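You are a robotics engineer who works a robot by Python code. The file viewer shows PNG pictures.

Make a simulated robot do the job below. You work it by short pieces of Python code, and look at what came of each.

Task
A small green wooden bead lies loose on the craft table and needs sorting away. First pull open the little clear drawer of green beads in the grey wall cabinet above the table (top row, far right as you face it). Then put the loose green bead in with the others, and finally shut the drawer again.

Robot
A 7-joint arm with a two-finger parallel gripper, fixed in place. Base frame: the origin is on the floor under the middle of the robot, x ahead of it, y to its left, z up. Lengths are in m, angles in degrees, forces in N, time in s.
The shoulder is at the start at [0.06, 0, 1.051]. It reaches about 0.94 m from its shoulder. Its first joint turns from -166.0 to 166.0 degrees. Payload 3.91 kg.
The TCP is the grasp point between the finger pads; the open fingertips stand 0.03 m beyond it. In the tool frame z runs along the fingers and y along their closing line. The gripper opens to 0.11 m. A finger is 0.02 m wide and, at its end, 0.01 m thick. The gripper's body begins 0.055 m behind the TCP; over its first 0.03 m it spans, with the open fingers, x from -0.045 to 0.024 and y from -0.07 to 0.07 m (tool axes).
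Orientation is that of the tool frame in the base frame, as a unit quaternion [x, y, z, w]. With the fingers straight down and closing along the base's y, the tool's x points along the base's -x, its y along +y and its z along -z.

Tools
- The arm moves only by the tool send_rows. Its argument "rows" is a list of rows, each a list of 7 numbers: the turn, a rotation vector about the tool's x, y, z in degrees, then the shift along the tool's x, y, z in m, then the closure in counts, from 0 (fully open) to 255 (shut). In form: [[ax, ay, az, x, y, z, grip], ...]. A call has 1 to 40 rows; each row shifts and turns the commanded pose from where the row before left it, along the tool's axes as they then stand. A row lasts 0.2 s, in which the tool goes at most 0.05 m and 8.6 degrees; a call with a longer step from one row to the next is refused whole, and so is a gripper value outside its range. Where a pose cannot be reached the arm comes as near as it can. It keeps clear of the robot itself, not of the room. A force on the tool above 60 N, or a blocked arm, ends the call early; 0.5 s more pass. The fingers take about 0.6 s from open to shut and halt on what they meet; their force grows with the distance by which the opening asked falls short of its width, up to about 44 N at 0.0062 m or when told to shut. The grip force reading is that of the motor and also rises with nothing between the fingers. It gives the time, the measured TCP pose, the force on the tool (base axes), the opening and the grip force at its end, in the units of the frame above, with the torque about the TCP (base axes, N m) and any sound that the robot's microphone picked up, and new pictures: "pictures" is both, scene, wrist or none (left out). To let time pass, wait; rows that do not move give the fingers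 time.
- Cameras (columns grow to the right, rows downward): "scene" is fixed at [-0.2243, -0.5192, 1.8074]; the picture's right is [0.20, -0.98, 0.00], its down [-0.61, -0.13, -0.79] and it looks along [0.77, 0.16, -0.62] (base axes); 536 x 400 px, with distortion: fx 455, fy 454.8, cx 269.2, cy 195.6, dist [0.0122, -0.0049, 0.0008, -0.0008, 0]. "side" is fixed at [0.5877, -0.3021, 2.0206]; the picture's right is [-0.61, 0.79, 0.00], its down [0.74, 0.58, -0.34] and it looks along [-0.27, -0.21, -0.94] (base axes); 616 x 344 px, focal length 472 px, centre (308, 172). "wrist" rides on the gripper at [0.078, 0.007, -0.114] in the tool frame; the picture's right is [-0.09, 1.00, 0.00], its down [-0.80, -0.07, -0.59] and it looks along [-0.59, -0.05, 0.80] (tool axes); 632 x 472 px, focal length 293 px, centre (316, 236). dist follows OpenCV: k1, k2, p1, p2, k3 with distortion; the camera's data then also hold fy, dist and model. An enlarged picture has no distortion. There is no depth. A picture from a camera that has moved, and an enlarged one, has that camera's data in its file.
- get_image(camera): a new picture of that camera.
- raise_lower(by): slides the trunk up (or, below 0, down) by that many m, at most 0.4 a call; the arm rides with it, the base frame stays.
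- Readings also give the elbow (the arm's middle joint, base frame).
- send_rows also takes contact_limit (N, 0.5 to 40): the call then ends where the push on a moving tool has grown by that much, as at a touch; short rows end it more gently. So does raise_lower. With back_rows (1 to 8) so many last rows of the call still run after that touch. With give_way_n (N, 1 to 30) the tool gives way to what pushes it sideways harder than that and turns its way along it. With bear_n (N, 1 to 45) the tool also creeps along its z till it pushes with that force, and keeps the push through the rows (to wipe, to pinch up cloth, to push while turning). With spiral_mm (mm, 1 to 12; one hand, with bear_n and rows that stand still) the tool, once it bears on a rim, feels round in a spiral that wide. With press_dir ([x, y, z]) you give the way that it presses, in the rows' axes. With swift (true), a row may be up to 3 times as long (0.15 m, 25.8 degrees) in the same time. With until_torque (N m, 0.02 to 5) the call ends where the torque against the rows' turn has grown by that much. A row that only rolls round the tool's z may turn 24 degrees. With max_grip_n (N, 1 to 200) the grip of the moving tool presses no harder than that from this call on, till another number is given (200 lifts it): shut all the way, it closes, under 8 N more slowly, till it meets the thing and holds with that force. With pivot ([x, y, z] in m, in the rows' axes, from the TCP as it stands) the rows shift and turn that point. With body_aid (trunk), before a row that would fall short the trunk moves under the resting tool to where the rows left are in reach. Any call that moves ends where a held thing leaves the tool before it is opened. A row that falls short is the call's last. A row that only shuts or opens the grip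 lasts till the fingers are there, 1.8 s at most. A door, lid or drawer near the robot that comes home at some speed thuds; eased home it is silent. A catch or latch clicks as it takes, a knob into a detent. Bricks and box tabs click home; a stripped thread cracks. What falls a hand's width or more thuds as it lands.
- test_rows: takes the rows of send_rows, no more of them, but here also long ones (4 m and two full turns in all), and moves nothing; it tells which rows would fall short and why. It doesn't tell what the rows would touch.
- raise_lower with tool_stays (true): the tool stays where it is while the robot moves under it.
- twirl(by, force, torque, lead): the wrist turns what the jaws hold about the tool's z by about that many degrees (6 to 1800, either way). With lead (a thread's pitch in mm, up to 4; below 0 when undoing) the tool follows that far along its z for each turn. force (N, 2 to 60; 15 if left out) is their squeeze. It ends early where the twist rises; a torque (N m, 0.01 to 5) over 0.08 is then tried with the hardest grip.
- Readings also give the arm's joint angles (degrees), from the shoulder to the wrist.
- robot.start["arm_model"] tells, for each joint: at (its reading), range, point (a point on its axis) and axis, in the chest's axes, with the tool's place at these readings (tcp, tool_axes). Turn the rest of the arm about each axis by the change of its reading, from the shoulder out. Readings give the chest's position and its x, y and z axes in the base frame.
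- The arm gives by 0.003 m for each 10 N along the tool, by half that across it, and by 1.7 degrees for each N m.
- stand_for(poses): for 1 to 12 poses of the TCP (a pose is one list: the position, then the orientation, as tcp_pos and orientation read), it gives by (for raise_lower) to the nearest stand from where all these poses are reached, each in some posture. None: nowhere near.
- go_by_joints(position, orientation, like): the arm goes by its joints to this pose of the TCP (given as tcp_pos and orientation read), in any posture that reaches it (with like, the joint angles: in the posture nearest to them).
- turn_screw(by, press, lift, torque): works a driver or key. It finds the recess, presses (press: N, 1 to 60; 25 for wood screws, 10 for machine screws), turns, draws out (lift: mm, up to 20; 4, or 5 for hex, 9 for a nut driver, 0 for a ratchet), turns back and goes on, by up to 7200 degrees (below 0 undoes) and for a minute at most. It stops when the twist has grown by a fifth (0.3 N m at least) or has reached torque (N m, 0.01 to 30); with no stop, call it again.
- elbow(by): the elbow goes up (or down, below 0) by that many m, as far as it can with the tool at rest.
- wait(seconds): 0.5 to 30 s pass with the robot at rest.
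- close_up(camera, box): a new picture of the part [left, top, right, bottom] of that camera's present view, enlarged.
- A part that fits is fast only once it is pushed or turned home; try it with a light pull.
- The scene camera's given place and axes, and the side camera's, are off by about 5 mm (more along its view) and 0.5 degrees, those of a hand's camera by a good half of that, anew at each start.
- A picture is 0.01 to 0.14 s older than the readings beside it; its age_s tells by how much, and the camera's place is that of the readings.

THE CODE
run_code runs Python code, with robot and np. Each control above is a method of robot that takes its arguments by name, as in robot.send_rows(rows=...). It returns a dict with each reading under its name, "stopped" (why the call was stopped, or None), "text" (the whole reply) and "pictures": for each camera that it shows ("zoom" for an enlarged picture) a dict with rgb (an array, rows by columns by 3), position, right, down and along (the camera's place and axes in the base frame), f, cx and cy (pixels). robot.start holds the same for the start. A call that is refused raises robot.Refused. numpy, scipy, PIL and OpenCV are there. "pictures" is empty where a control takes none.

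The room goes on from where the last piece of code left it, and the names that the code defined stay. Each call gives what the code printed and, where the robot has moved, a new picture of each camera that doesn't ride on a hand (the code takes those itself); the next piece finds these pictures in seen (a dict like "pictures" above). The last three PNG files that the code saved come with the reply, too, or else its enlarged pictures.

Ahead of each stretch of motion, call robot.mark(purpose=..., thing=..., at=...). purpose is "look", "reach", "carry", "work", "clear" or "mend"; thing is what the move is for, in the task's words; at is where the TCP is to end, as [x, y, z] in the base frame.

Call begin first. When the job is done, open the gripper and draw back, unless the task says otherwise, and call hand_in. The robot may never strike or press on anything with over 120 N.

Request:
begin()

```text
The code runs in /workdir/runs/start0.
time_s: 0.0
tcp_pos: [0.0306, -0.3355, 1.3975]
orientation: [0.0, 1.0, 0.0, 0.0]
wrist_force: [0.1, 1.0, 0.7]
torque: [0.0, 0.0, 0.06]
width: 0.1099
grasp_force: 0.1
joint angles: [95.1, -1.3, 0.2, 68.1, 0.0, 113.1, -94.8]
elbow: [0.0595, -0.0292, 1.4325]
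trunk travel left (down, up): [-0.496, 0.114]
chest position: [-0.0001, 0.0002, 1.0501]
chest axes: [[1.0, 0.0002, 0.0], [-0.0002, 1.0, 0.0], [0.0, 0.0, 1.0]]
at 0 s; pictures: scene, side
```

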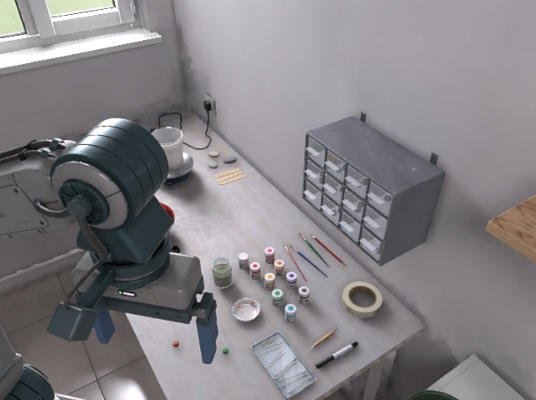

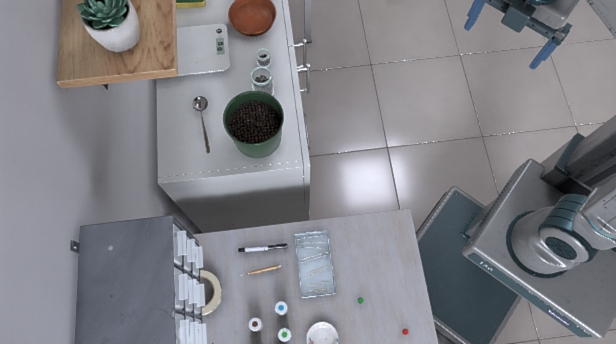

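```python
from PIL import Image
import json
s=robot.start
print(s.keys())
print(s['text'])
print(s['arm_model'])
for k,p in s['pictures'].items():
    print(k,{a:b for a,b in p.items() if a!='rgb'})
z1=robot.close_up(camera='scene',box=[290,100,460,280])
z2=robot.close_up(camera='scene',box=[350,165,420,235])
z3=robot.close_up(camera='side',box=[140,205,250,300])
for z in (z1,z2,z3):
    p=z['pictures']['zoom']; print(p['rgb'].shape,{a:b for a,b in p.items() if a!='rgb'})
```

```text
dict_keys(['stopped', 'text', 'time_s', 'tcp_pos', 'orientation', 'wrist_force', 'torque', 'width', 'grasp_force', 'joint angles', 'elbow', 'trunk travel left (down, up)', 'chest position', 'chest axes', 'pictures', 'arm_model'])
time_s: 0.0
tcp_pos: [0.0306, -0.3355, 1.3975]
orientation: [0.0, 1.0, 0.0, 0.0]
wrist_force: [0.1, 1.0, 0.7]
torque: [0.0, 0.0, 0.06]
width: 0.1099
grasp_force: 0.1
joint angles: [95.1, -1.3, 0.2, 68.1, 0.0, 113.1, -94.8]
elbow: [0.0595, -0.0292, 1.4325]
trunk travel left (down, up): [-0.496, 0.114]
chest position: [-0.0001, 0.0002, 1.0501]
chest axes: [[1.0, 0.0002, 0.0], [-0.0002, 1.0, 0.0], [0.0, 0.0, 1.0]]
{'at': [95.06, -1.26, 0.2, 68.13, 0.01, 113.12, -94.85], 'range': [[-164.0, 164.0], [-84.0, 118.0], [-147.0, 147.0], [2.0, 147.0], [-164.0, 164.0], [-115.0, 115.0], [-172.0, 172.0]], 'point': [[0.06, 0.0, -0.1599], [0.06, 0.0, 0.0001], [0.0603, 0.0025, 0.114], [0.0576, -0.0293, 0.3808], [0.0501, -0.1172, 0.4596], [0.0316, -0.3353, 0.5531], [0.0316, -0.3353, 0.4831]], 'axis': [[0.0, 0.0, -1.0], [0.9961, -0.0882, 0.0], [0.002, 0.0218, 0.9998], [0.9964, -0.0847, -0.0001], [-0.0778, -0.9163, 0.3928], [0.9964, -0.0846, 0.0001], [0.0001, -0.0001, -1.0]], 'slides': [False, False, False, False, False, False, False], 'tcp': [0.0316, -0.3353, 0.3481], 'tool_axes': [[-1.0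, 0.0, -0.0001], [0.0, 1.0, -0.0001], [0.0001, -0.0001, -1.0]]}
scene {'position': array([-0.2243, -0.5192,  1.8074]), 'right': array([ 0.2049, -0.9788,  0.    ]), 'down': array([-0.6052, -0.1267, -0.7859]), 'along': array([ 0.7693,  0.161 , -0.6183]), 'f': 455.0, 'cx': 269.2, 'cy': 195.6, 'fy': 454.8, 'dist': array([ 0.0122, -0.0049,  0.0008, -0.0008,  0.    ]), 'model': 'radial', 'age_s': 0.028}
wrist {'position': array([-0.0468, -0.3285,  1.5122]), 'right': array([8.700e-02, 9.962e-01, 4.000e-04]), 'down': array([ 0.8015, -0.0703,  0.5938]), 'along': array([ 0.5916, -0.0514, -0.8046]), 'f': 293.0, 'cx': 316.0, 'cy': 236.0, 'age_s': 0.025}
side {'position': array([ 0.5877, -0.3021,  2.0206]), 'right': array([-0.613 ,  0.7901,  0.    ]), 'down': array([ 0.7418,  0.5755, -0.3444]), 'along': array([-0.2721, -0.2111, -0.9388]), 'f': 471.7, 'cx': 308.0, 'cy': 172.0, 'age_s': 0.029}
(396, 536, 3) {'position': array([-0.2243, -0.5192,  1.8074]), 'right': array([ 0.2049, -0.9788,  0.    ]), 'down': array([-0.6052, -0.1267, -0.7859]), 'along': array([ 0.7693,  0.161 , -0.6183]), 'f': 999.8, 'cx': 35.6, 'cy': 210.2, 'age_s': 0.028}
(396, 536, 3) {'position': array([-0.2243, -0.5192,  1.8074]), 'right': array([ 0.2049, -0.9788,  0.    ]), 'down': array([-0.6052, -0.1267, -0.7859]), 'along': array([ 0.7693,  0.161 , -0.6183]), 'f': 2569.0, 'cx': -385.6, 'cy': 173.1, 'age_s': 0.028}
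(344, 616, 3) {'position': array([ 0.5877, -0.3021,  2.0206]), 'right': array([-0.613 ,  0.7901,  0.    ]), 'down': array([ 0.7418,  0.5755, -0.3444]), 'along': array([-0.2721, -0.2111, -0.9388]), 'f': 1708.1, 'cx': 717.2, 'cy': -119.5, 'age_s': 0.029}
at 0 s; pictures: 002_zoom.png, 003_zoom.png, 004_zoom.png
```

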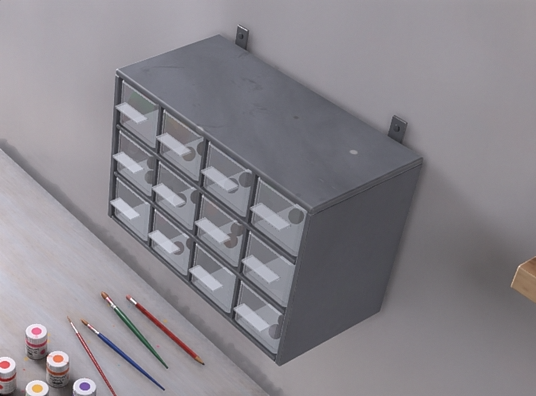

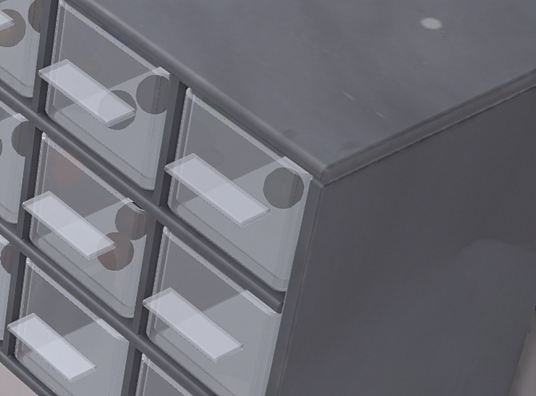

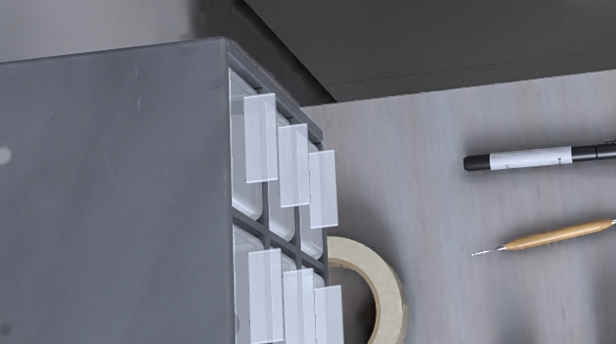

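```python
import cv2
from scipy.spatial.transform import Rotation as Rot
def ray(p,u,v):
    if 'dist' in p:
        K=np.array([[p['f'],0,p['cx']],[0,p['fy'],p['cy']],[0,0,1]])
        x,y=cv2.undistortPoints(np.array([[[u,v]]],float),K,p['dist'])[0,0]
    else:
        x=(u-p['cx'])/p['f'];y=(v-p['cy'])/p['f']
    d=p['along']+x*p['right']+y*p['down']
    return np.array(p['position']),d/np.linalg.norm(d)
def tri(*obs):
    A=np.zeros((3,3));b=np.zeros(3);rs=[ray(*o) for o in obs]
    for o,d in rs:
        M=np.eye(3)-np.outer(d,d);A+=M;b+=M@o
    X=np.linalg.solve(A,b)
    return X,[round(float(np.linalg.norm(np.cross(X-o,d))),4) for o,d in rs]
def proj(p,X):
    d=np.array(X)-p['position'];z=d@p['along']
    return np.array([p['cx']+p['f']*(d@p['right'])/z,p['cy']+p['f']*(d@p['down'])/z])
def onz(p,u,v,z):
    o,d=ray(p,u,v);return o+d*(z-o[2])/d[2]
def zoom(cam,box,name=None,sc=2):
    p=robot.close_up(camera=cam,box=box)['pictures']['zoom']
    if name: Image.fromarray(p['rgb']).resize((p['rgb'].shape[1]*sc,p['rgb'].shape[0]*sc),Image.BICUBIC).save(name)
    return p
np.set_printoptions(precision=4,suppress=True)
A1=zoom('scene',[355,178,405,215],'a1.png')
B1=zoom('side',[160,210,220,265],'b1.png')
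Image.fromarray(s['pictures']['wrist']['rgb']).save('w0.png')
```

```text
at 0 s; pictures: a1.png, b1.png, w0.png
```

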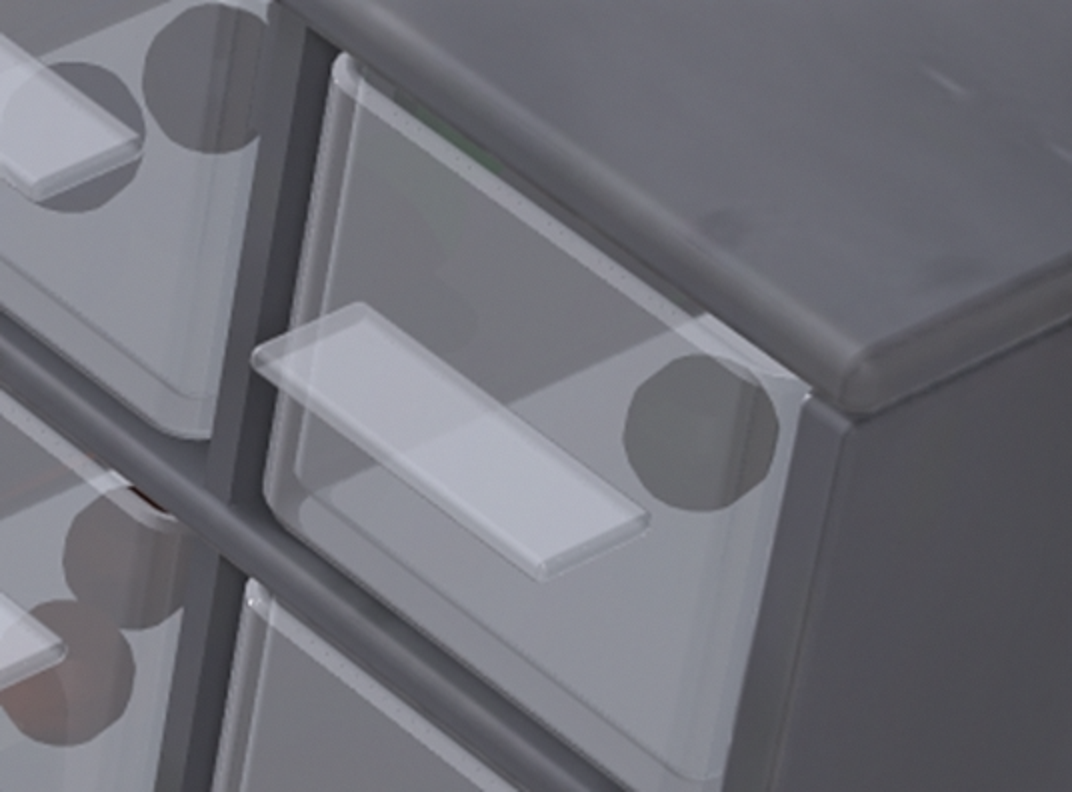

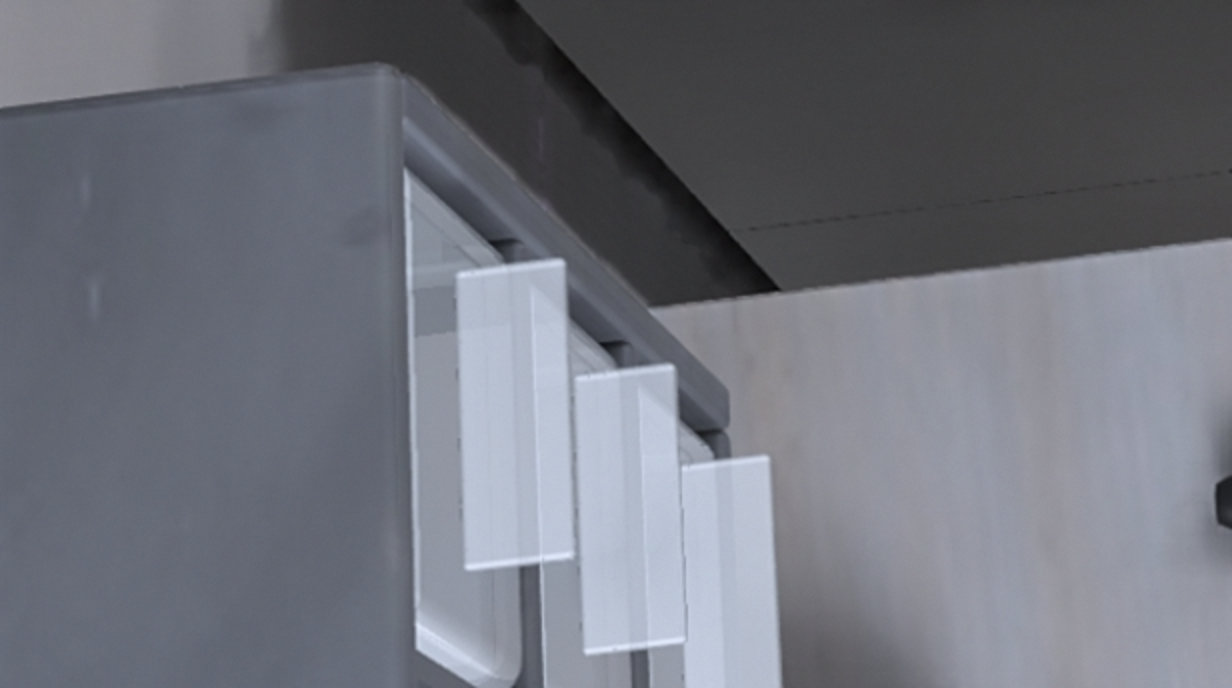

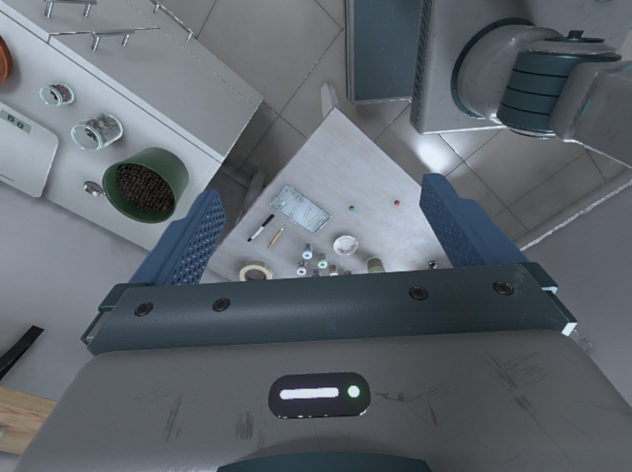

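```python
def h(p,u,v,sc=2): return (p,(u+.5)/sc-.5,(v+.5)/sc-.5)
pts={'tab out R':((541,568),(564,260)),'tab in R':((649,516),(458,273)),'tab out L':((252,352),(573,553)),'tab in L':((360,303),(466,567)),'cab top R':((858,362),(390,72))}
P={}
for k,(a,b) in pts.items():
    P[k],e=tri(h(A1,*a),h(B1,*b));print(k,P[k],e)
print(np.linalg.norm(P['tab out R']-P['tab out L']),np.linalg.norm(P['tab out R']-P['tab in R']))
d=P['tab out L']-P['tab out R'];print(np.degrees(np.arctan2(d[1],d[0])))
d=P['tab in R']-P['tab out R'];print(np.degrees(np.arctan2(d[1],d[0])))
A2=zoom('scene',[165,315,245,375],'a2.png')
B2=zoom('side',[340,285,440,340],'b2.png')
C2=zoom('wrist',[330,175,420,235],'c2.png')
```

```text
tab out R [ 0.5701 -0.5969  1.1834] [0.0013, 0.0013]
tab in R [ 0.5808 -0.6076  1.1834] [0.0012, 0.0012]
tab out L [ 0.6005 -0.567   1.183 ] [0.0012, 0.0012]
tab in L [ 0.6113 -0.5777  1.183 ] [0.0013, 0.0013]
cab top R [ 0.566  -0.6227  1.2171] [0.0012, 0.0012]
0.04269297966721336 0.01518741752602584
44.55622020004367
-44.79470079136285
at 0 s; pictures: a2.png, b2.png, c2.png
```

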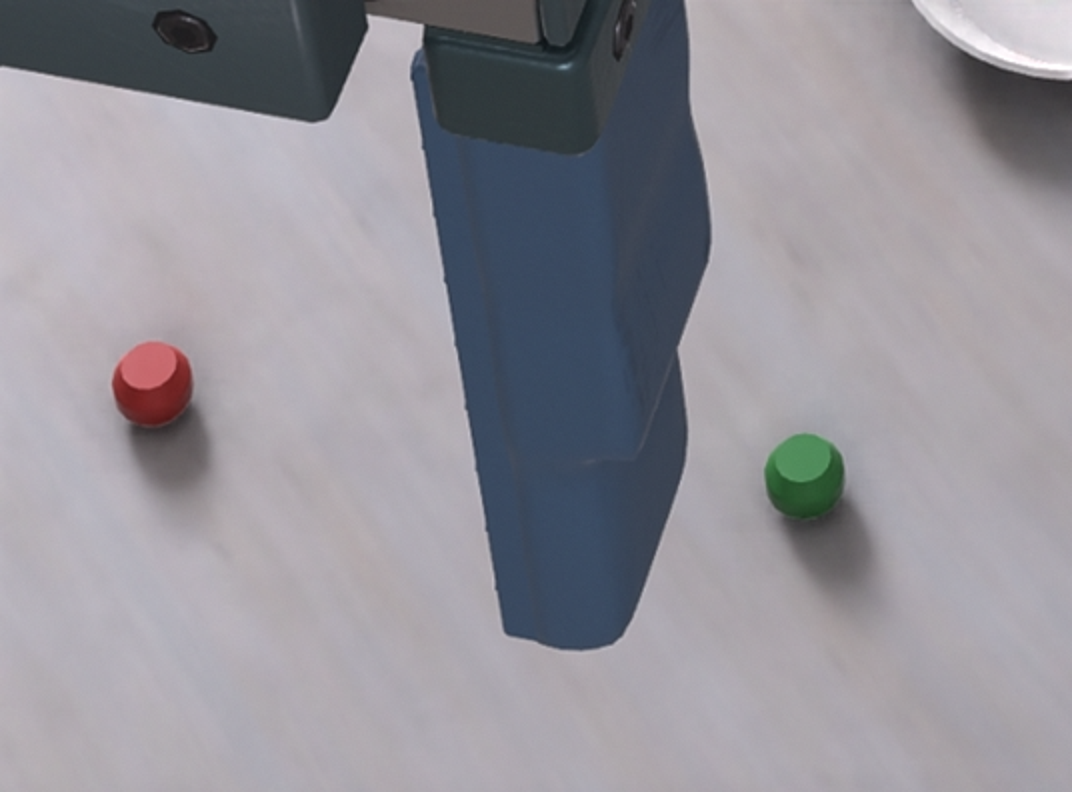

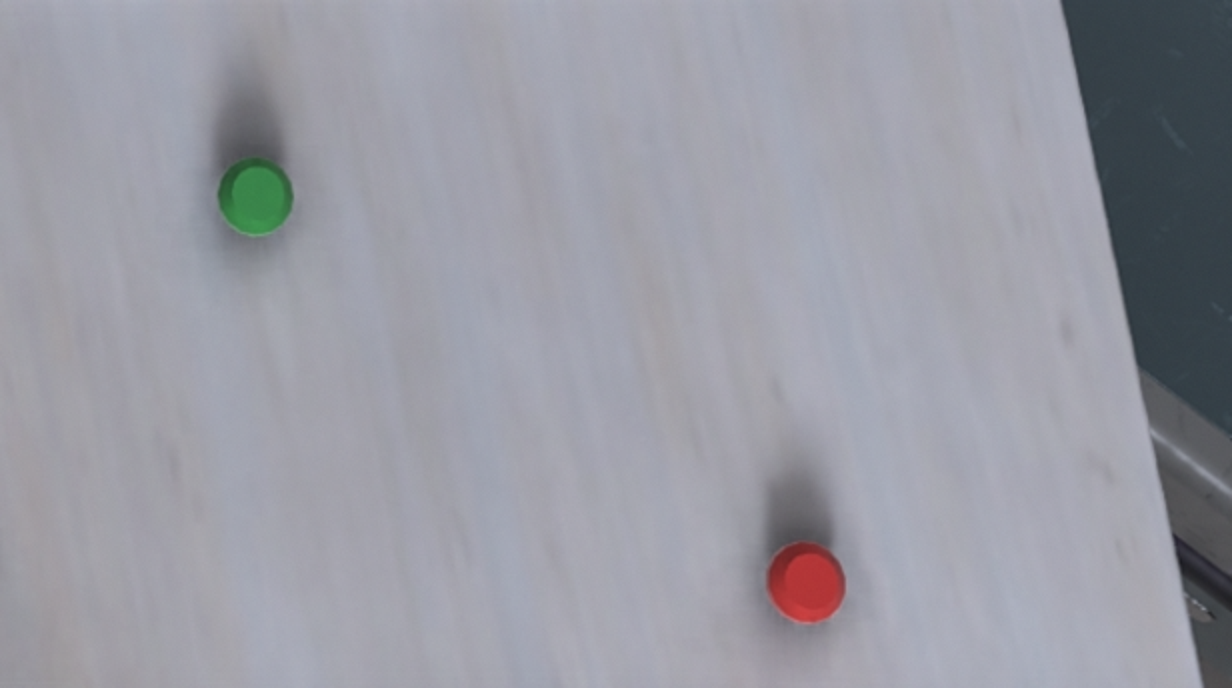

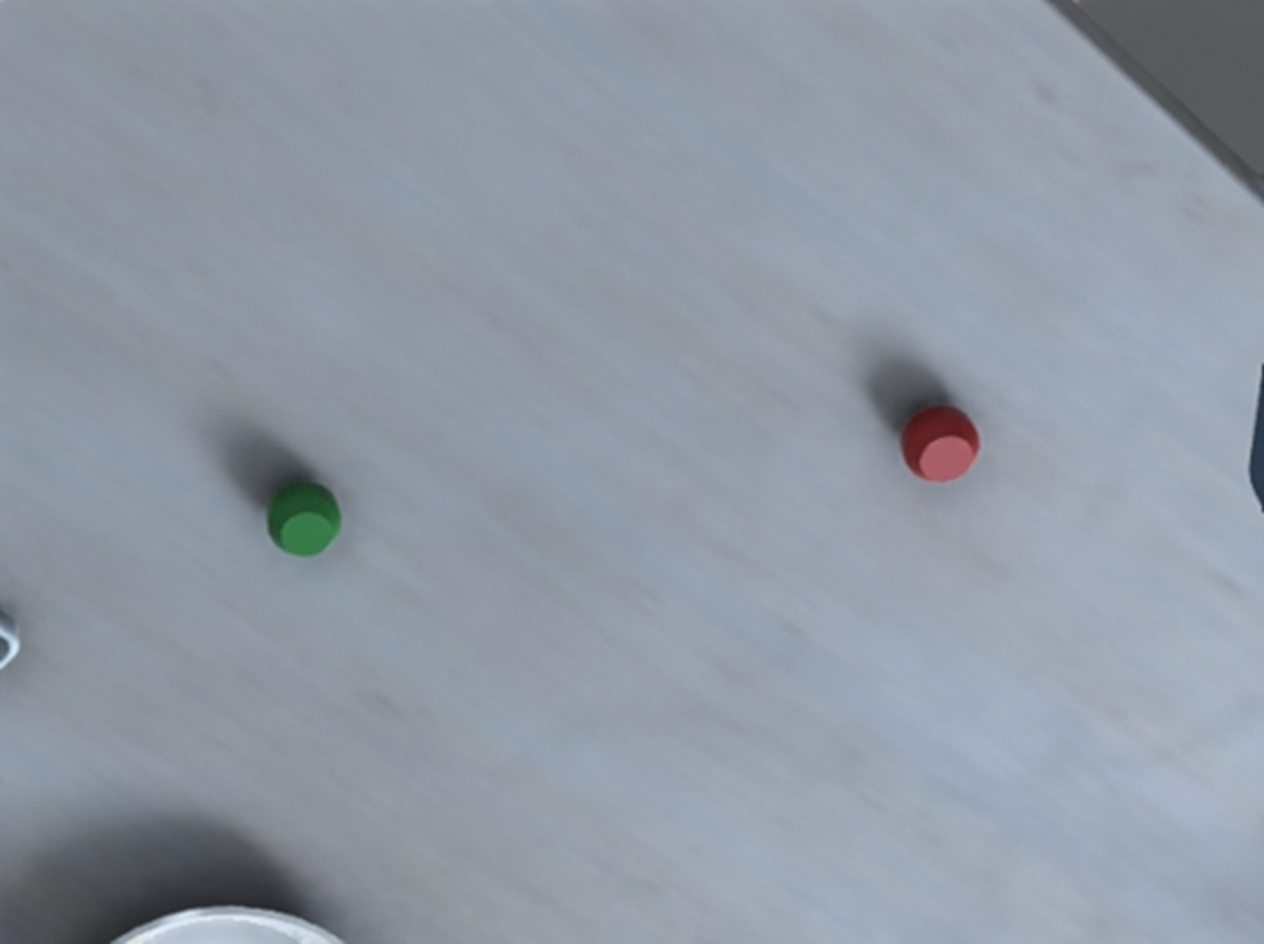

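```python
for k,(a,b,c) in {'green top':((803,458),(255,192),(306,534)),'green mid':((805,477),(256,197),(304,519)),'red top':((149,366),(808,580),(946,458)),'red mid':((153,385),(806,582),(940,443))}.items():
    P[k],e=tri(h(A2,*a),h(B2,*b),h(C2,*c));print(k,P[k],e, tri(h(A2,*a),h(B2,*b)),tri(h(B2,*b),h(C2,*c)))
for p,w in((A2,80),(B2,76),(C2,74)):
    print(w/2/p['f']*((P['green mid']-p['position'])@p['along']))
Z1=z1['pictures']['zoom']
for k,uv in {'top front L':(117,71),'top back L':(220,35),'top back R':(423,158),'top front R':(311,208)}.items():
    P[k]=onz(Z1,*uv,1.2171);print(k,P[k])
print(np.linalg.norm(P['top front L']-P['top front R']),np.linalg.norm(P['top back R']-P['top front R']))
d=P['top front L']-P['top front R'];print(np.degrees(np.arctan2(d[1],d[0])))
d=P['top back R']-P['top front R'];print(np.degrees(np.arctan2(d[1],d[0])))
SC=s['pictures']['scene'];SD=s['pictures']['side'];W0=s['pictures']['wrist']
print('shelf corner',tri((SC,487,222),(SD,58,82)),tri((SC,487,222),(SD,176,72)))
print('table corner',tri((SD,410,210),(W0,335,108)))
A3=zoom('scene',[190,220,400,400],'a3.png')
A4=zoom('scene',[295,125,400,265],'a4.png')
A5=zoom('scene',[20,100,260,380],'a5.png')
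```

```text
green top [ 0.4189 -0.2634  0.76  ] [0.0048, 0.0023, 0.0026] (array([ 0.4192, -0.2647,  0.7627]), [0.0034, 0.0034]) (array([ 0.4178, -0.2613,  0.7588]), [0.0, 0.0])
green mid [ 0.4189 -0.263   0.7536] [0.0051, 0.0029, 0.0023] (array([ 0.4192, -0.2642,  0.7561]), [0.0039, 0.0039]) (array([ 0.4177, -0.2607,  0.7528]), [0.0004, 0.0004])
red top [ 0.4122 -0.1291  0.7599] [0.0054, 0.0028, 0.0028] (array([ 0.4127, -0.1307,  0.7625]), [0.004, 0.004]) (array([ 0.411 , -0.1265,  0.7586]), [0.0002, 0.0002])
red mid [ 0.4121 -0.1288  0.7537] [0.0057, 0.0033, 0.0026] (array([ 0.4125, -0.1303,  0.7562]), [0.0044, 0.0044]) (array([ 0.4108, -0.1261,  0.7526]), [0.0006, 0.0006])
0.015793130197672017
0.016047790572714198
0.01586819271867924
top front L [ 0.7852 -0.4044  1.2171]
top back L [ 0.8973 -0.5159  1.2171]
top back R [ 0.6759 -0.7356  1.2171]
top front R [ 0.5675 -0.6229  1.2171]
0.3084039203377964 0.15632776661558628
45.112486717775546
-46.133405077738004
shelf corner (array([ 0.5026, -0.8401,  1.2817]), [0.0686, 0.0686]) (array([ 0.3806, -0.7474,  1.325 ]), [0.0001, 0.0001])
table corner (array([ 0.1318, -0.2954,  0.7428]), [0.0014, 0.0014])
at 0 s; pictures: a3.png, a4.png, a5.png
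```

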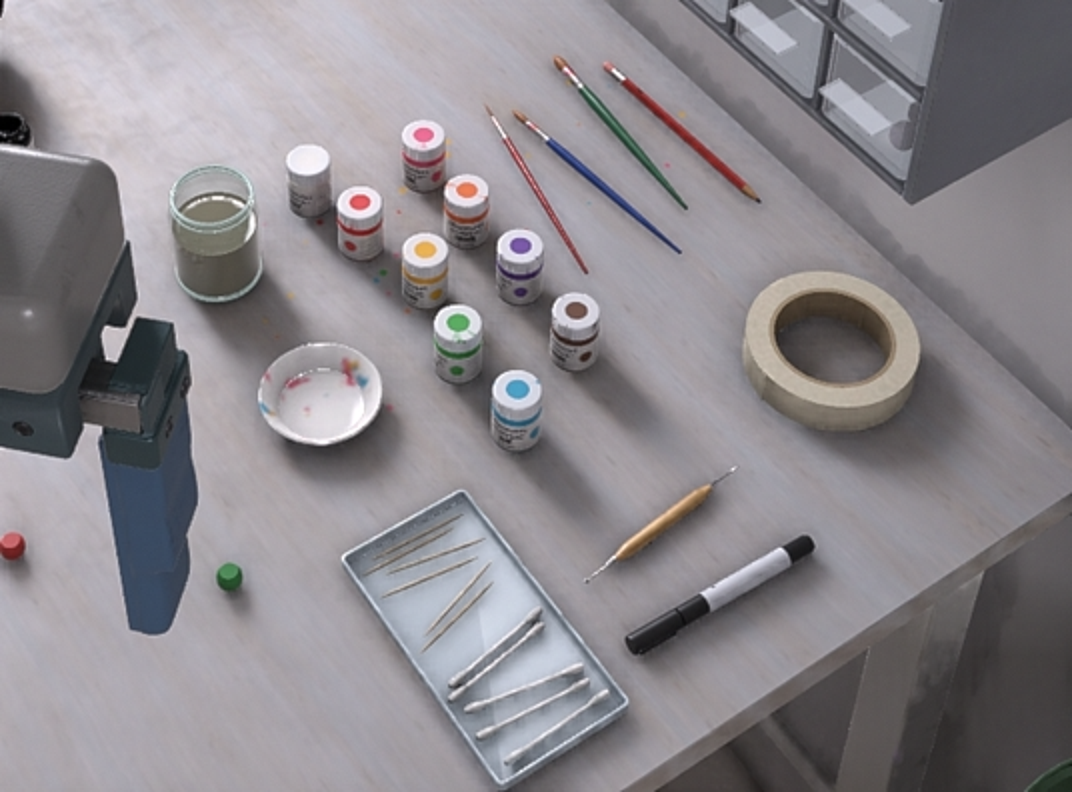

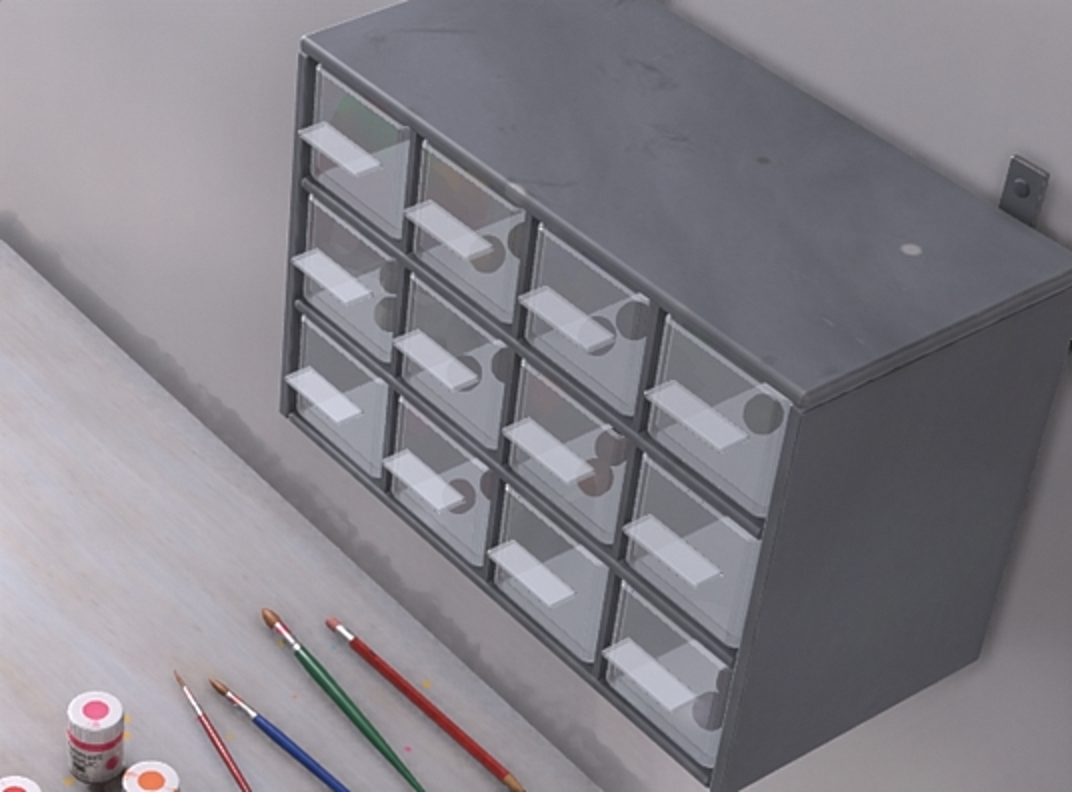

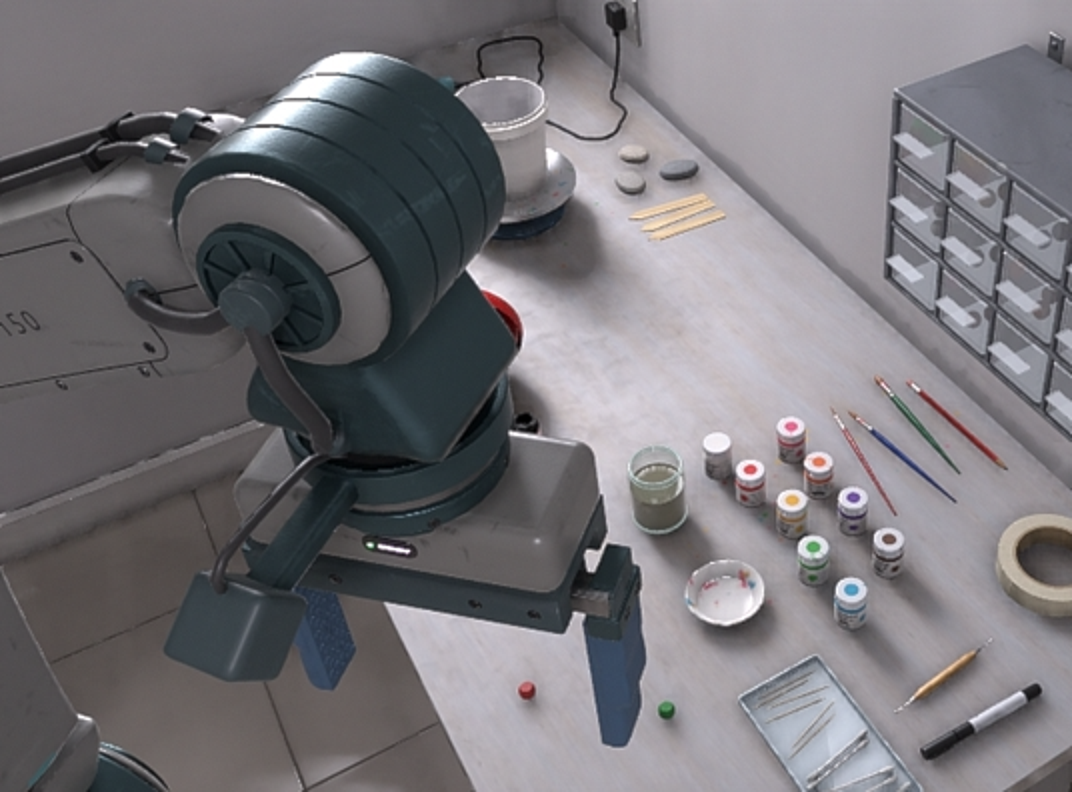

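```python
from scipy.spatial.transform import Slerp
from scipy.optimize import least_squares
az=np.radians(-45.2)
n=np.array([np.cos(az),np.sin(az),0]);up=np.array([0,0,1.]);l=np.cross(up,n)
tab_out=(P['tab out R']+P['tab out L'])/2; tab_in=(P['tab in R']+P['tab in L'])/2
def cab(X): d=np.array(X)-tab_in; return np.array([d@n,d@l,X[2]])
def frame(z,x):
    z=z/np.linalg.norm(z);x=x-z*(x@z);x/=np.linalg.norm(x);return Rot.from_matrix(np.c_[x,np.cross(z,x),z])
R_tab=frame(n,-l)
def R_tilt(t): t=np.radians(t); return frame(n*np.sin(t)-up*np.cos(t),-n*np.cos(t)-up*np.sin(t))
am=s['arm_model']
def fk(q,chest=np.array([0,0,1.0501])):
    R=np.eye(3);t=np.zeros(3);js=[]
    for i in range(7):
        a=np.array(am['axis'][i]);a=a/np.linalg.norm(a);p=np.array(am['point'][i])
        js.append(R@p+t+chest)
        Ri=Rot.from_rotvec(a*np.radians(q[i]-am['at'][i])).as_matrix()
        t=R@(p-Ri@p)+t;R=R@Ri
    return R@np.array(am['tcp'])+t+chest,Rot.from_matrix(R@np.array(am['tool_axes']).T),js
def ik(p,R,q0,chest=np.array([0,0,1.0501])):
    q0=np.array(q0,float);rg=np.array(am['range'])
    def f(q):
        a,b,_=fk(q,chest);return np.r_[(a-p)*1000,np.degrees((b*R.inv()).as_rotvec())*5,(q-q0)*0.02]
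    r=least_squares(f,np.clip(q0,rg[:,0]+.1,rg[:,1]-.1),bounds=(rg[:,0],rg[:,1]));return r.x.round(1),np.abs(r.fun[:6]).max().round(2)
def rows_from(p0,R0,poses,grips):
    rows=[]
    for (p,R),g in zip(poses,grips):
        rows.append([*map(float,np.degrees((R0.inv()*R).as_rotvec())),*map(float,R0.inv().apply(p-p0)),int(round(g))]);p0,R0=p,R
    return rows
def ease(N,a=0.3):
    t=(np.arange(N)+.5)/N;v=np.minimum(1,np.minimum(t,1-t)/a);v=np.sin(v*np.pi/2);return np.cumsum(v)/v.sum()
def bez(c,t):
    c=[np.array(x,float) for x in c]
    while len(c)>1:c=[a+(b-a)*t for a,b in zip(c[:-1],c[1:])]
    return c[0]
def path(p0,R0,ctrl,R1,g0,g1,step=0.04,astep=7.5,rspan=(0,1),gspan=(0,1),Nmin=2):
    sl=Slerp([0,1],Rot.concatenate([R0,R1]))
    for N in range(Nmin,41):
        ts=ease(N)
        u=lambda t,sp:float(np.clip((t-sp[0])/(sp[1]-sp[0]),0,1))
        poses=[(bez([p0]+list(ctrl),t),sl(u(t,rspan))) for t in ts]
        rows=rows_from(p0,R0,poses,[g0+(g1-g0)*u(t,gspan) for t in ts]);a=np.array(rows)
        if np.linalg.norm(a[:,:3],axis=1).max()<=astep and np.linalg.norm(a[:,3:6],axis=1).max()<=step: return rows,poses
    raise Exception('too long')
def pose(r): return np.array(r['tcp_pos']),Rot.from_quat(r['orientation'])
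def G(w): return 255*(1-w/0.11)
p0,R0=pose(s)
pre=tab_out-n*(0.03+0.03); pre[2]=1.182
rows,poses=path(p0,R0,[pre-n*0.15+up*0.03,pre],R_tab,0,G(0.03))
print(len(rows));print(robot.test_rows(rows=rows)['text'])
q=s['joint angles']
for p,R in poses:
    q,e=ik(p,R,q);print(p,q,e)
print('pulled',ik(pre-n*0.09,R_tab,q))
print('bead',ik(np.array([.418,-.262,.78]),R_tilt(0),[40,30,0,90,0,60,0]))
for t in (20,25,30,35,45):
    print('drop',t,ik(tab_in-n*0.055+up*0.03,R_tilt(t),[45,30,0,60,0,60,0]))
```

```text
25
every row is in reach
[ 0.0349 -0.3365  1.3955] [ 94.9  -1.6   0.4  69.    0.3 112.2 -94.5] 0.0
[ 0.0477 -0.3396  1.3897] [ 94.   -2.4   1.4  71.    0.9 109.7 -93.1] 0.0
[ 0.0679 -0.3446  1.3805] [ 92.8  -3.7   2.8  74.    1.9 105.7 -91. ] 0.0
[ 0.0944 -0.3513  1.3685] [ 91.2  -5.    4.7  77.7   3.  100.2 -88.6] 0.0
[ 0.1255 -0.3595  1.3545] [ 89.5  -6.2   7.   81.7   4.   93.6 -86.1] 0.0
[ 0.1594 -0.3687  1.3393] [ 87.7  -7.    9.4  85.7   4.7  86.1 -83.8] 0.0
[ 0.1942 -0.3786  1.3237] [ 85.9  -7.4  11.9  89.5   5.1  77.9 -81.7] 0.0
[ 0.2283 -0.3888  1.3087] [ 84.2  -7.2  14.4  92.8   4.9  69.5 -79.8] 0.0
[ 0.2608 -0.399   1.2944] [ 82.6  -6.6  16.7  95.8   4.2  61.2 -78.1] 0.0
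[ 0.2917 -0.4093  1.2809] [ 81.2  -5.5  18.9  98.3   2.9  52.8 -76.3] 0.0
[ 0.321  -0.4196  1.2683] [ 79.9  -3.9  21.  100.4   0.7  44.5 -74.2] 0.0
[ 0.3488 -0.43    1.2565] [ 78.6  -1.9  22.8 102.1  -2.7  36.3 -71.4] 0.0
[ 0.3749 -0.4404  1.2455] [ 77.1   0.4  24.1 103.5  -7.9  28.3 -67.3] 0.0
[ 0.3996 -0.4509  1.2353] [ 74.5   3.1  24.  104.5 -16.1  20.8 -60.6] 0.0
[ 0.4226 -0.4614  1.2259] [ 68.4   5.8  19.6 105.2 -29.1  13.7 -49.3] 0.01
[ 0.4441 -0.4719  1.2173] [ 51.9   8.4   2.8 105.4 -47.8   6.5 -31.1] 0.03
[ 0.464  -0.4825  1.2095] [  73.2   12.7   28.3  105.3 -110.6   10.1   26.4] 0.06
[ 0.4823 -0.4932  1.2026] [  82.5   18.3   41.4  104.8 -132.3   17.1   41.7] 0.01
[ 0.4987 -0.5037  1.1966] [  85.5   23.8   47.3  104.  -144.2   23.2   47.1] 0.0
[ 0.5127 -0.5135  1.1917] [  86.6   28.7   50.4  102.8 -153.    28.2   49.6] 0.0
[ 0.5239 -0.5222  1.1879] [  86.9   32.9   52.2  101.5 -160.    31.9   50.9] 0.0
[ 0.5325 -0.5294  1.1851] [  89.2   38.1   57.2  100.2 -164.    35.2   47.3] 0.0
[ 0.5384 -0.5349  1.1833] [  94.4   48.1   69.4   99.1 -164.    38.9   33.6] 0.01
[ 0.5419 -0.5382  1.1823] [  96.7   56.9   78.3   98.4 -164.    41.4   21.7] 0.01
[ 0.543  -0.5394  1.182 ] [  97.3   60.6   81.7   98.2 -164.    42.3   16.7] 0.01
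pulled (array([ 109.1,   57.2,   88.6,  116.5, -163.6,   49.9,   19.9]), np.float64(0.0))
bead (array([ 34.9,  43.3,  -1.6, 116.6,   3.2,  20.1,   6.2]), np.float64(0.0))
drop 20 (array([48.6, 56.4,  1.9, 11.9, -0.7, 89.1, -2.7]), np.float64(12.39))
drop 25 (array([48.6, 56.3,  1.3, 11.9,  0.1, 85.8, -2.9]), np.float64(4.58))
drop 30 (array([48.7, 48.5,  0.7, 28.2,  1.1, 73.3, -3.2]), np.float64(0.01))
drop 35 (array([48.9, 42. ,  0.9, 42. ,  1.5, 61. , -3.6]), np.float64(0.0))
drop 45 (array([49.6, 34.8,  1.6, 58.6,  2.3, 41.8, -4.6]), np.float64(0.0))
at 0 s; pictures: scene, side
```

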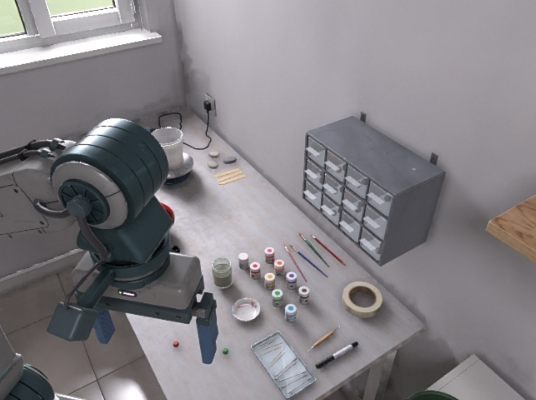

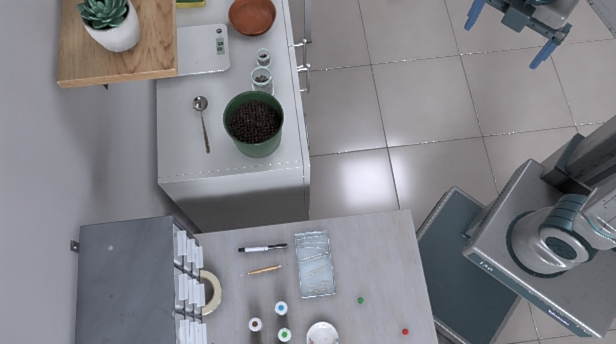

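```python
pre=tab_out-n*(0.03+0.07); pre[2]=1.182
qpre,e=ik(pre,R_tab,[48,15,0,105,0,-35,-90]);print(qpre,e)
for t in np.linspace(0,1,11):
    q=np.array(s['joint angles'])*(1-t)+qpre*t;p,R,js=fk(q);print(p,cab(p+R.apply([0,0,.03])),'cam',cab(p+R.apply([.11,0,-.114])))
print('shelf',cab([0.3806,-0.7474,1.325]))
for d in (0.082,0.0,-0.04):print(ik(pre+n*d,R_tab,qpre))
F1=zoom('scene',[175,280,245,370],'f1.png')
F2=zoom('side',[450,0,590,80],'f2.png')
```

```text
[ 50.8  24.1   1.4 106.6  -6.6 -40.9 -85.6] 0.0
[ 0.0313 -0.3351  1.3986] [-0.5806 -0.2193  1.3686] cam [-0.6584 -0.297   1.5126]
[ 0.0552 -0.4026  1.3643] [-0.5129 -0.2534  1.3347] cam [-0.6006 -0.3185  1.4792]
[ 0.0892 -0.463   1.3326] [-0.4425 -0.2749  1.3041] cam [-0.5421 -0.3299  1.4451]
[ 0.1323 -0.5144  1.3037] [-0.3718 -0.2827  1.277 ] cam [-0.4843 -0.3311  1.4105]
[ 0.1831 -0.5546  1.2778] [-0.3034 -0.2764  1.2536] cam [-0.429  -0.3224  1.3759]
[ 0.2395 -0.5822  1.2549] [-0.2401 -0.2562  1.2338] cam [-0.3777 -0.3042  1.3414]
[ 0.2992 -0.596   1.235 ] [-0.1845 -0.2229  1.2175] cam [-0.3321 -0.2774  1.3075]
[ 0.3595 -0.5954  1.2181] [-0.1393 -0.1781  1.2045] cam [-0.2934 -0.2431  1.2744]
[ 0.4175 -0.5804  1.2037] [-0.1066 -0.1241  1.1946] cam [-0.2628 -0.2027  1.2423]
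[ 0.4702 -0.5518  1.1919] [-0.0882 -0.0637  1.1873] cam [-0.2412 -0.1578  1.2114]
[ 0.5149 -0.5112  1.1822] [-0.085  -0.0002  1.1822] cam [-0.229  -0.1102  1.1822]
shelf [-0.042  -0.2619  1.325 ]
(array([ 50.1,  34.7,   1.6,  88.4,  -6.6, -33.2, -85.4]), np.float64(0.0))
(array([ 50.8,  24.1,   1.4, 106.6,  -6.6, -40.9, -85.6]), np.float64(0.0))
(array([ 51.2,  19.2,   1.3, 114.5,  -6.9, -43.9, -85.5]), np.float64(0.0))
at 0 s; pictures: f1.png, f2.png
```

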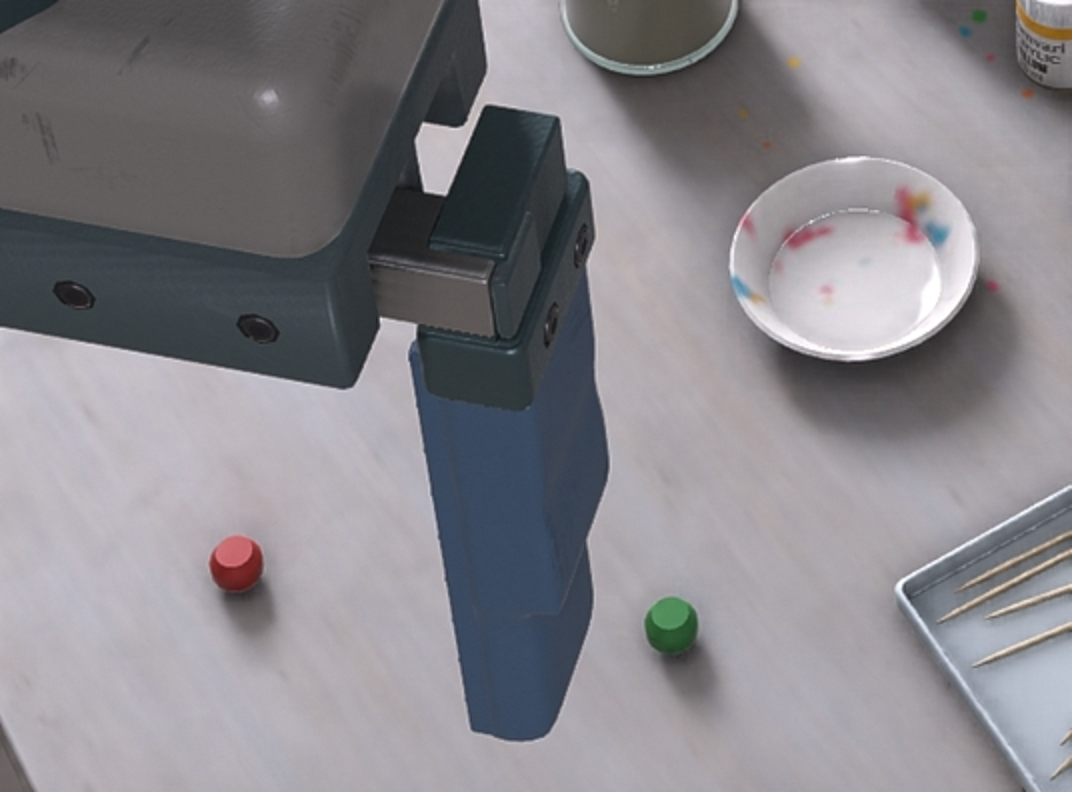

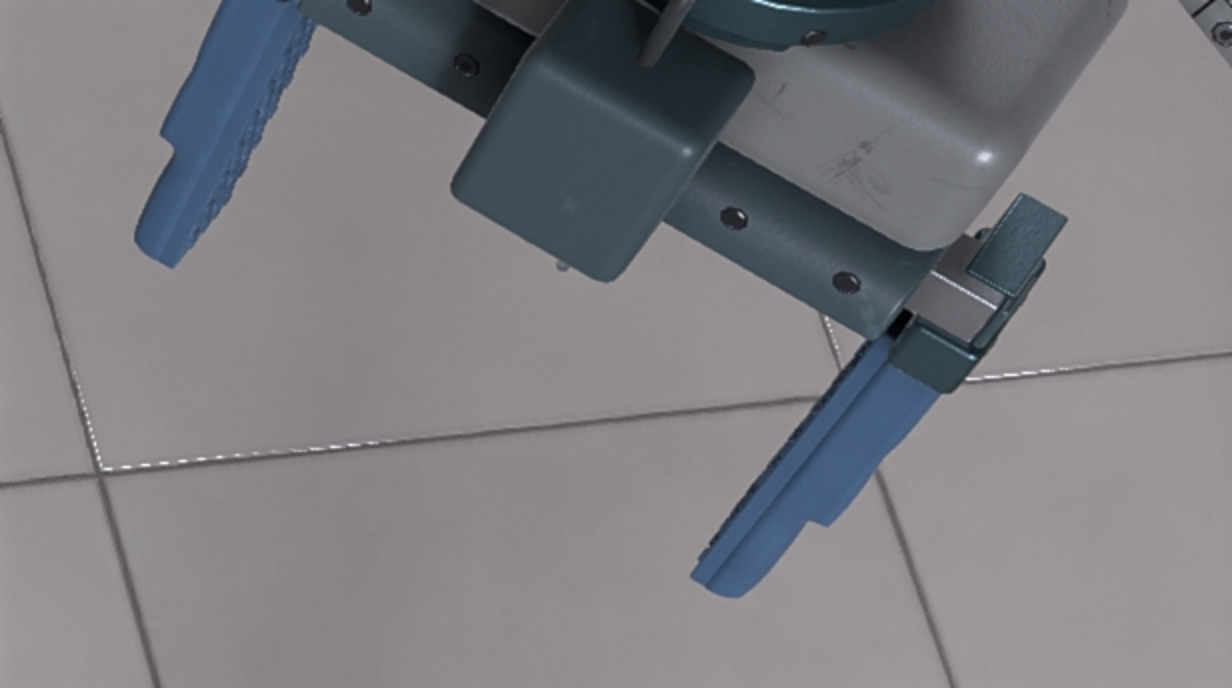

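```python
grasp=tab_in-n*(0.03+0.0035); grasp[2]=1.182
robot.mark(purpose='reach',thing='drawer of green beads (top row, far right)',at=list(map(float,grasp)))
r=robot.go_by_joints(position=list(map(float,pre)),orientation=list(map(float,R_tab.as_quat())),like=list(map(float,qpre)))
print(r['text'])
W1=robot.get_image(camera='wrist')['pictures']['wrist']
Image.fromarray(W1['rgb']).resize((1264,944),Image.BICUBIC).save('w1.png')
c=proj(W1,(tab_in+tab_out)/2);print(c)
W1z=zoom('wrist',[int(c[0]-60),int(c[1]-45),int(c[0]+60),int(c[1]+45)],'w1z.png')
for k in pts: print(k,(proj(W1z,P[k])+.5)*2-.5)
```

```text
time_s: 3.9
tcp_pos: [0.5146, -0.5114, 1.1838]
orientation: [0.27, -0.653, 0.655, -0.268]
wrist_force: [0.4, 0.4, -0.3]
torque: [0.02, 0.03, 0.02]
width: 0.1099
grasp_force: 0.0
joint angles: [50.3, 24.2, 0.9, 106.6, -6.3, -41.1, -85.8]
elbow: [0.1834, -0.1463, 1.3823]
trunk travel left (down, up): [-0.496, 0.114]
chest position: [0.0, 0.0001, 1.0501]
chest axes: [[1.0, 0.0, -0.0001], [0.0, 1.0, 0.0], [0.0001, 0.0, 1.0]]
[316.6027 146.3314]
tab out R [609.5687 199.8017]
tab in R [611.4366 142.5307]
tab out L [664.2379 790.37  ]
tab in L [663.928  709.0016]
cab top R [  83.0542 -144.7472]
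at 4 s; pictures: scene, side, w1.png, w1z.png
```

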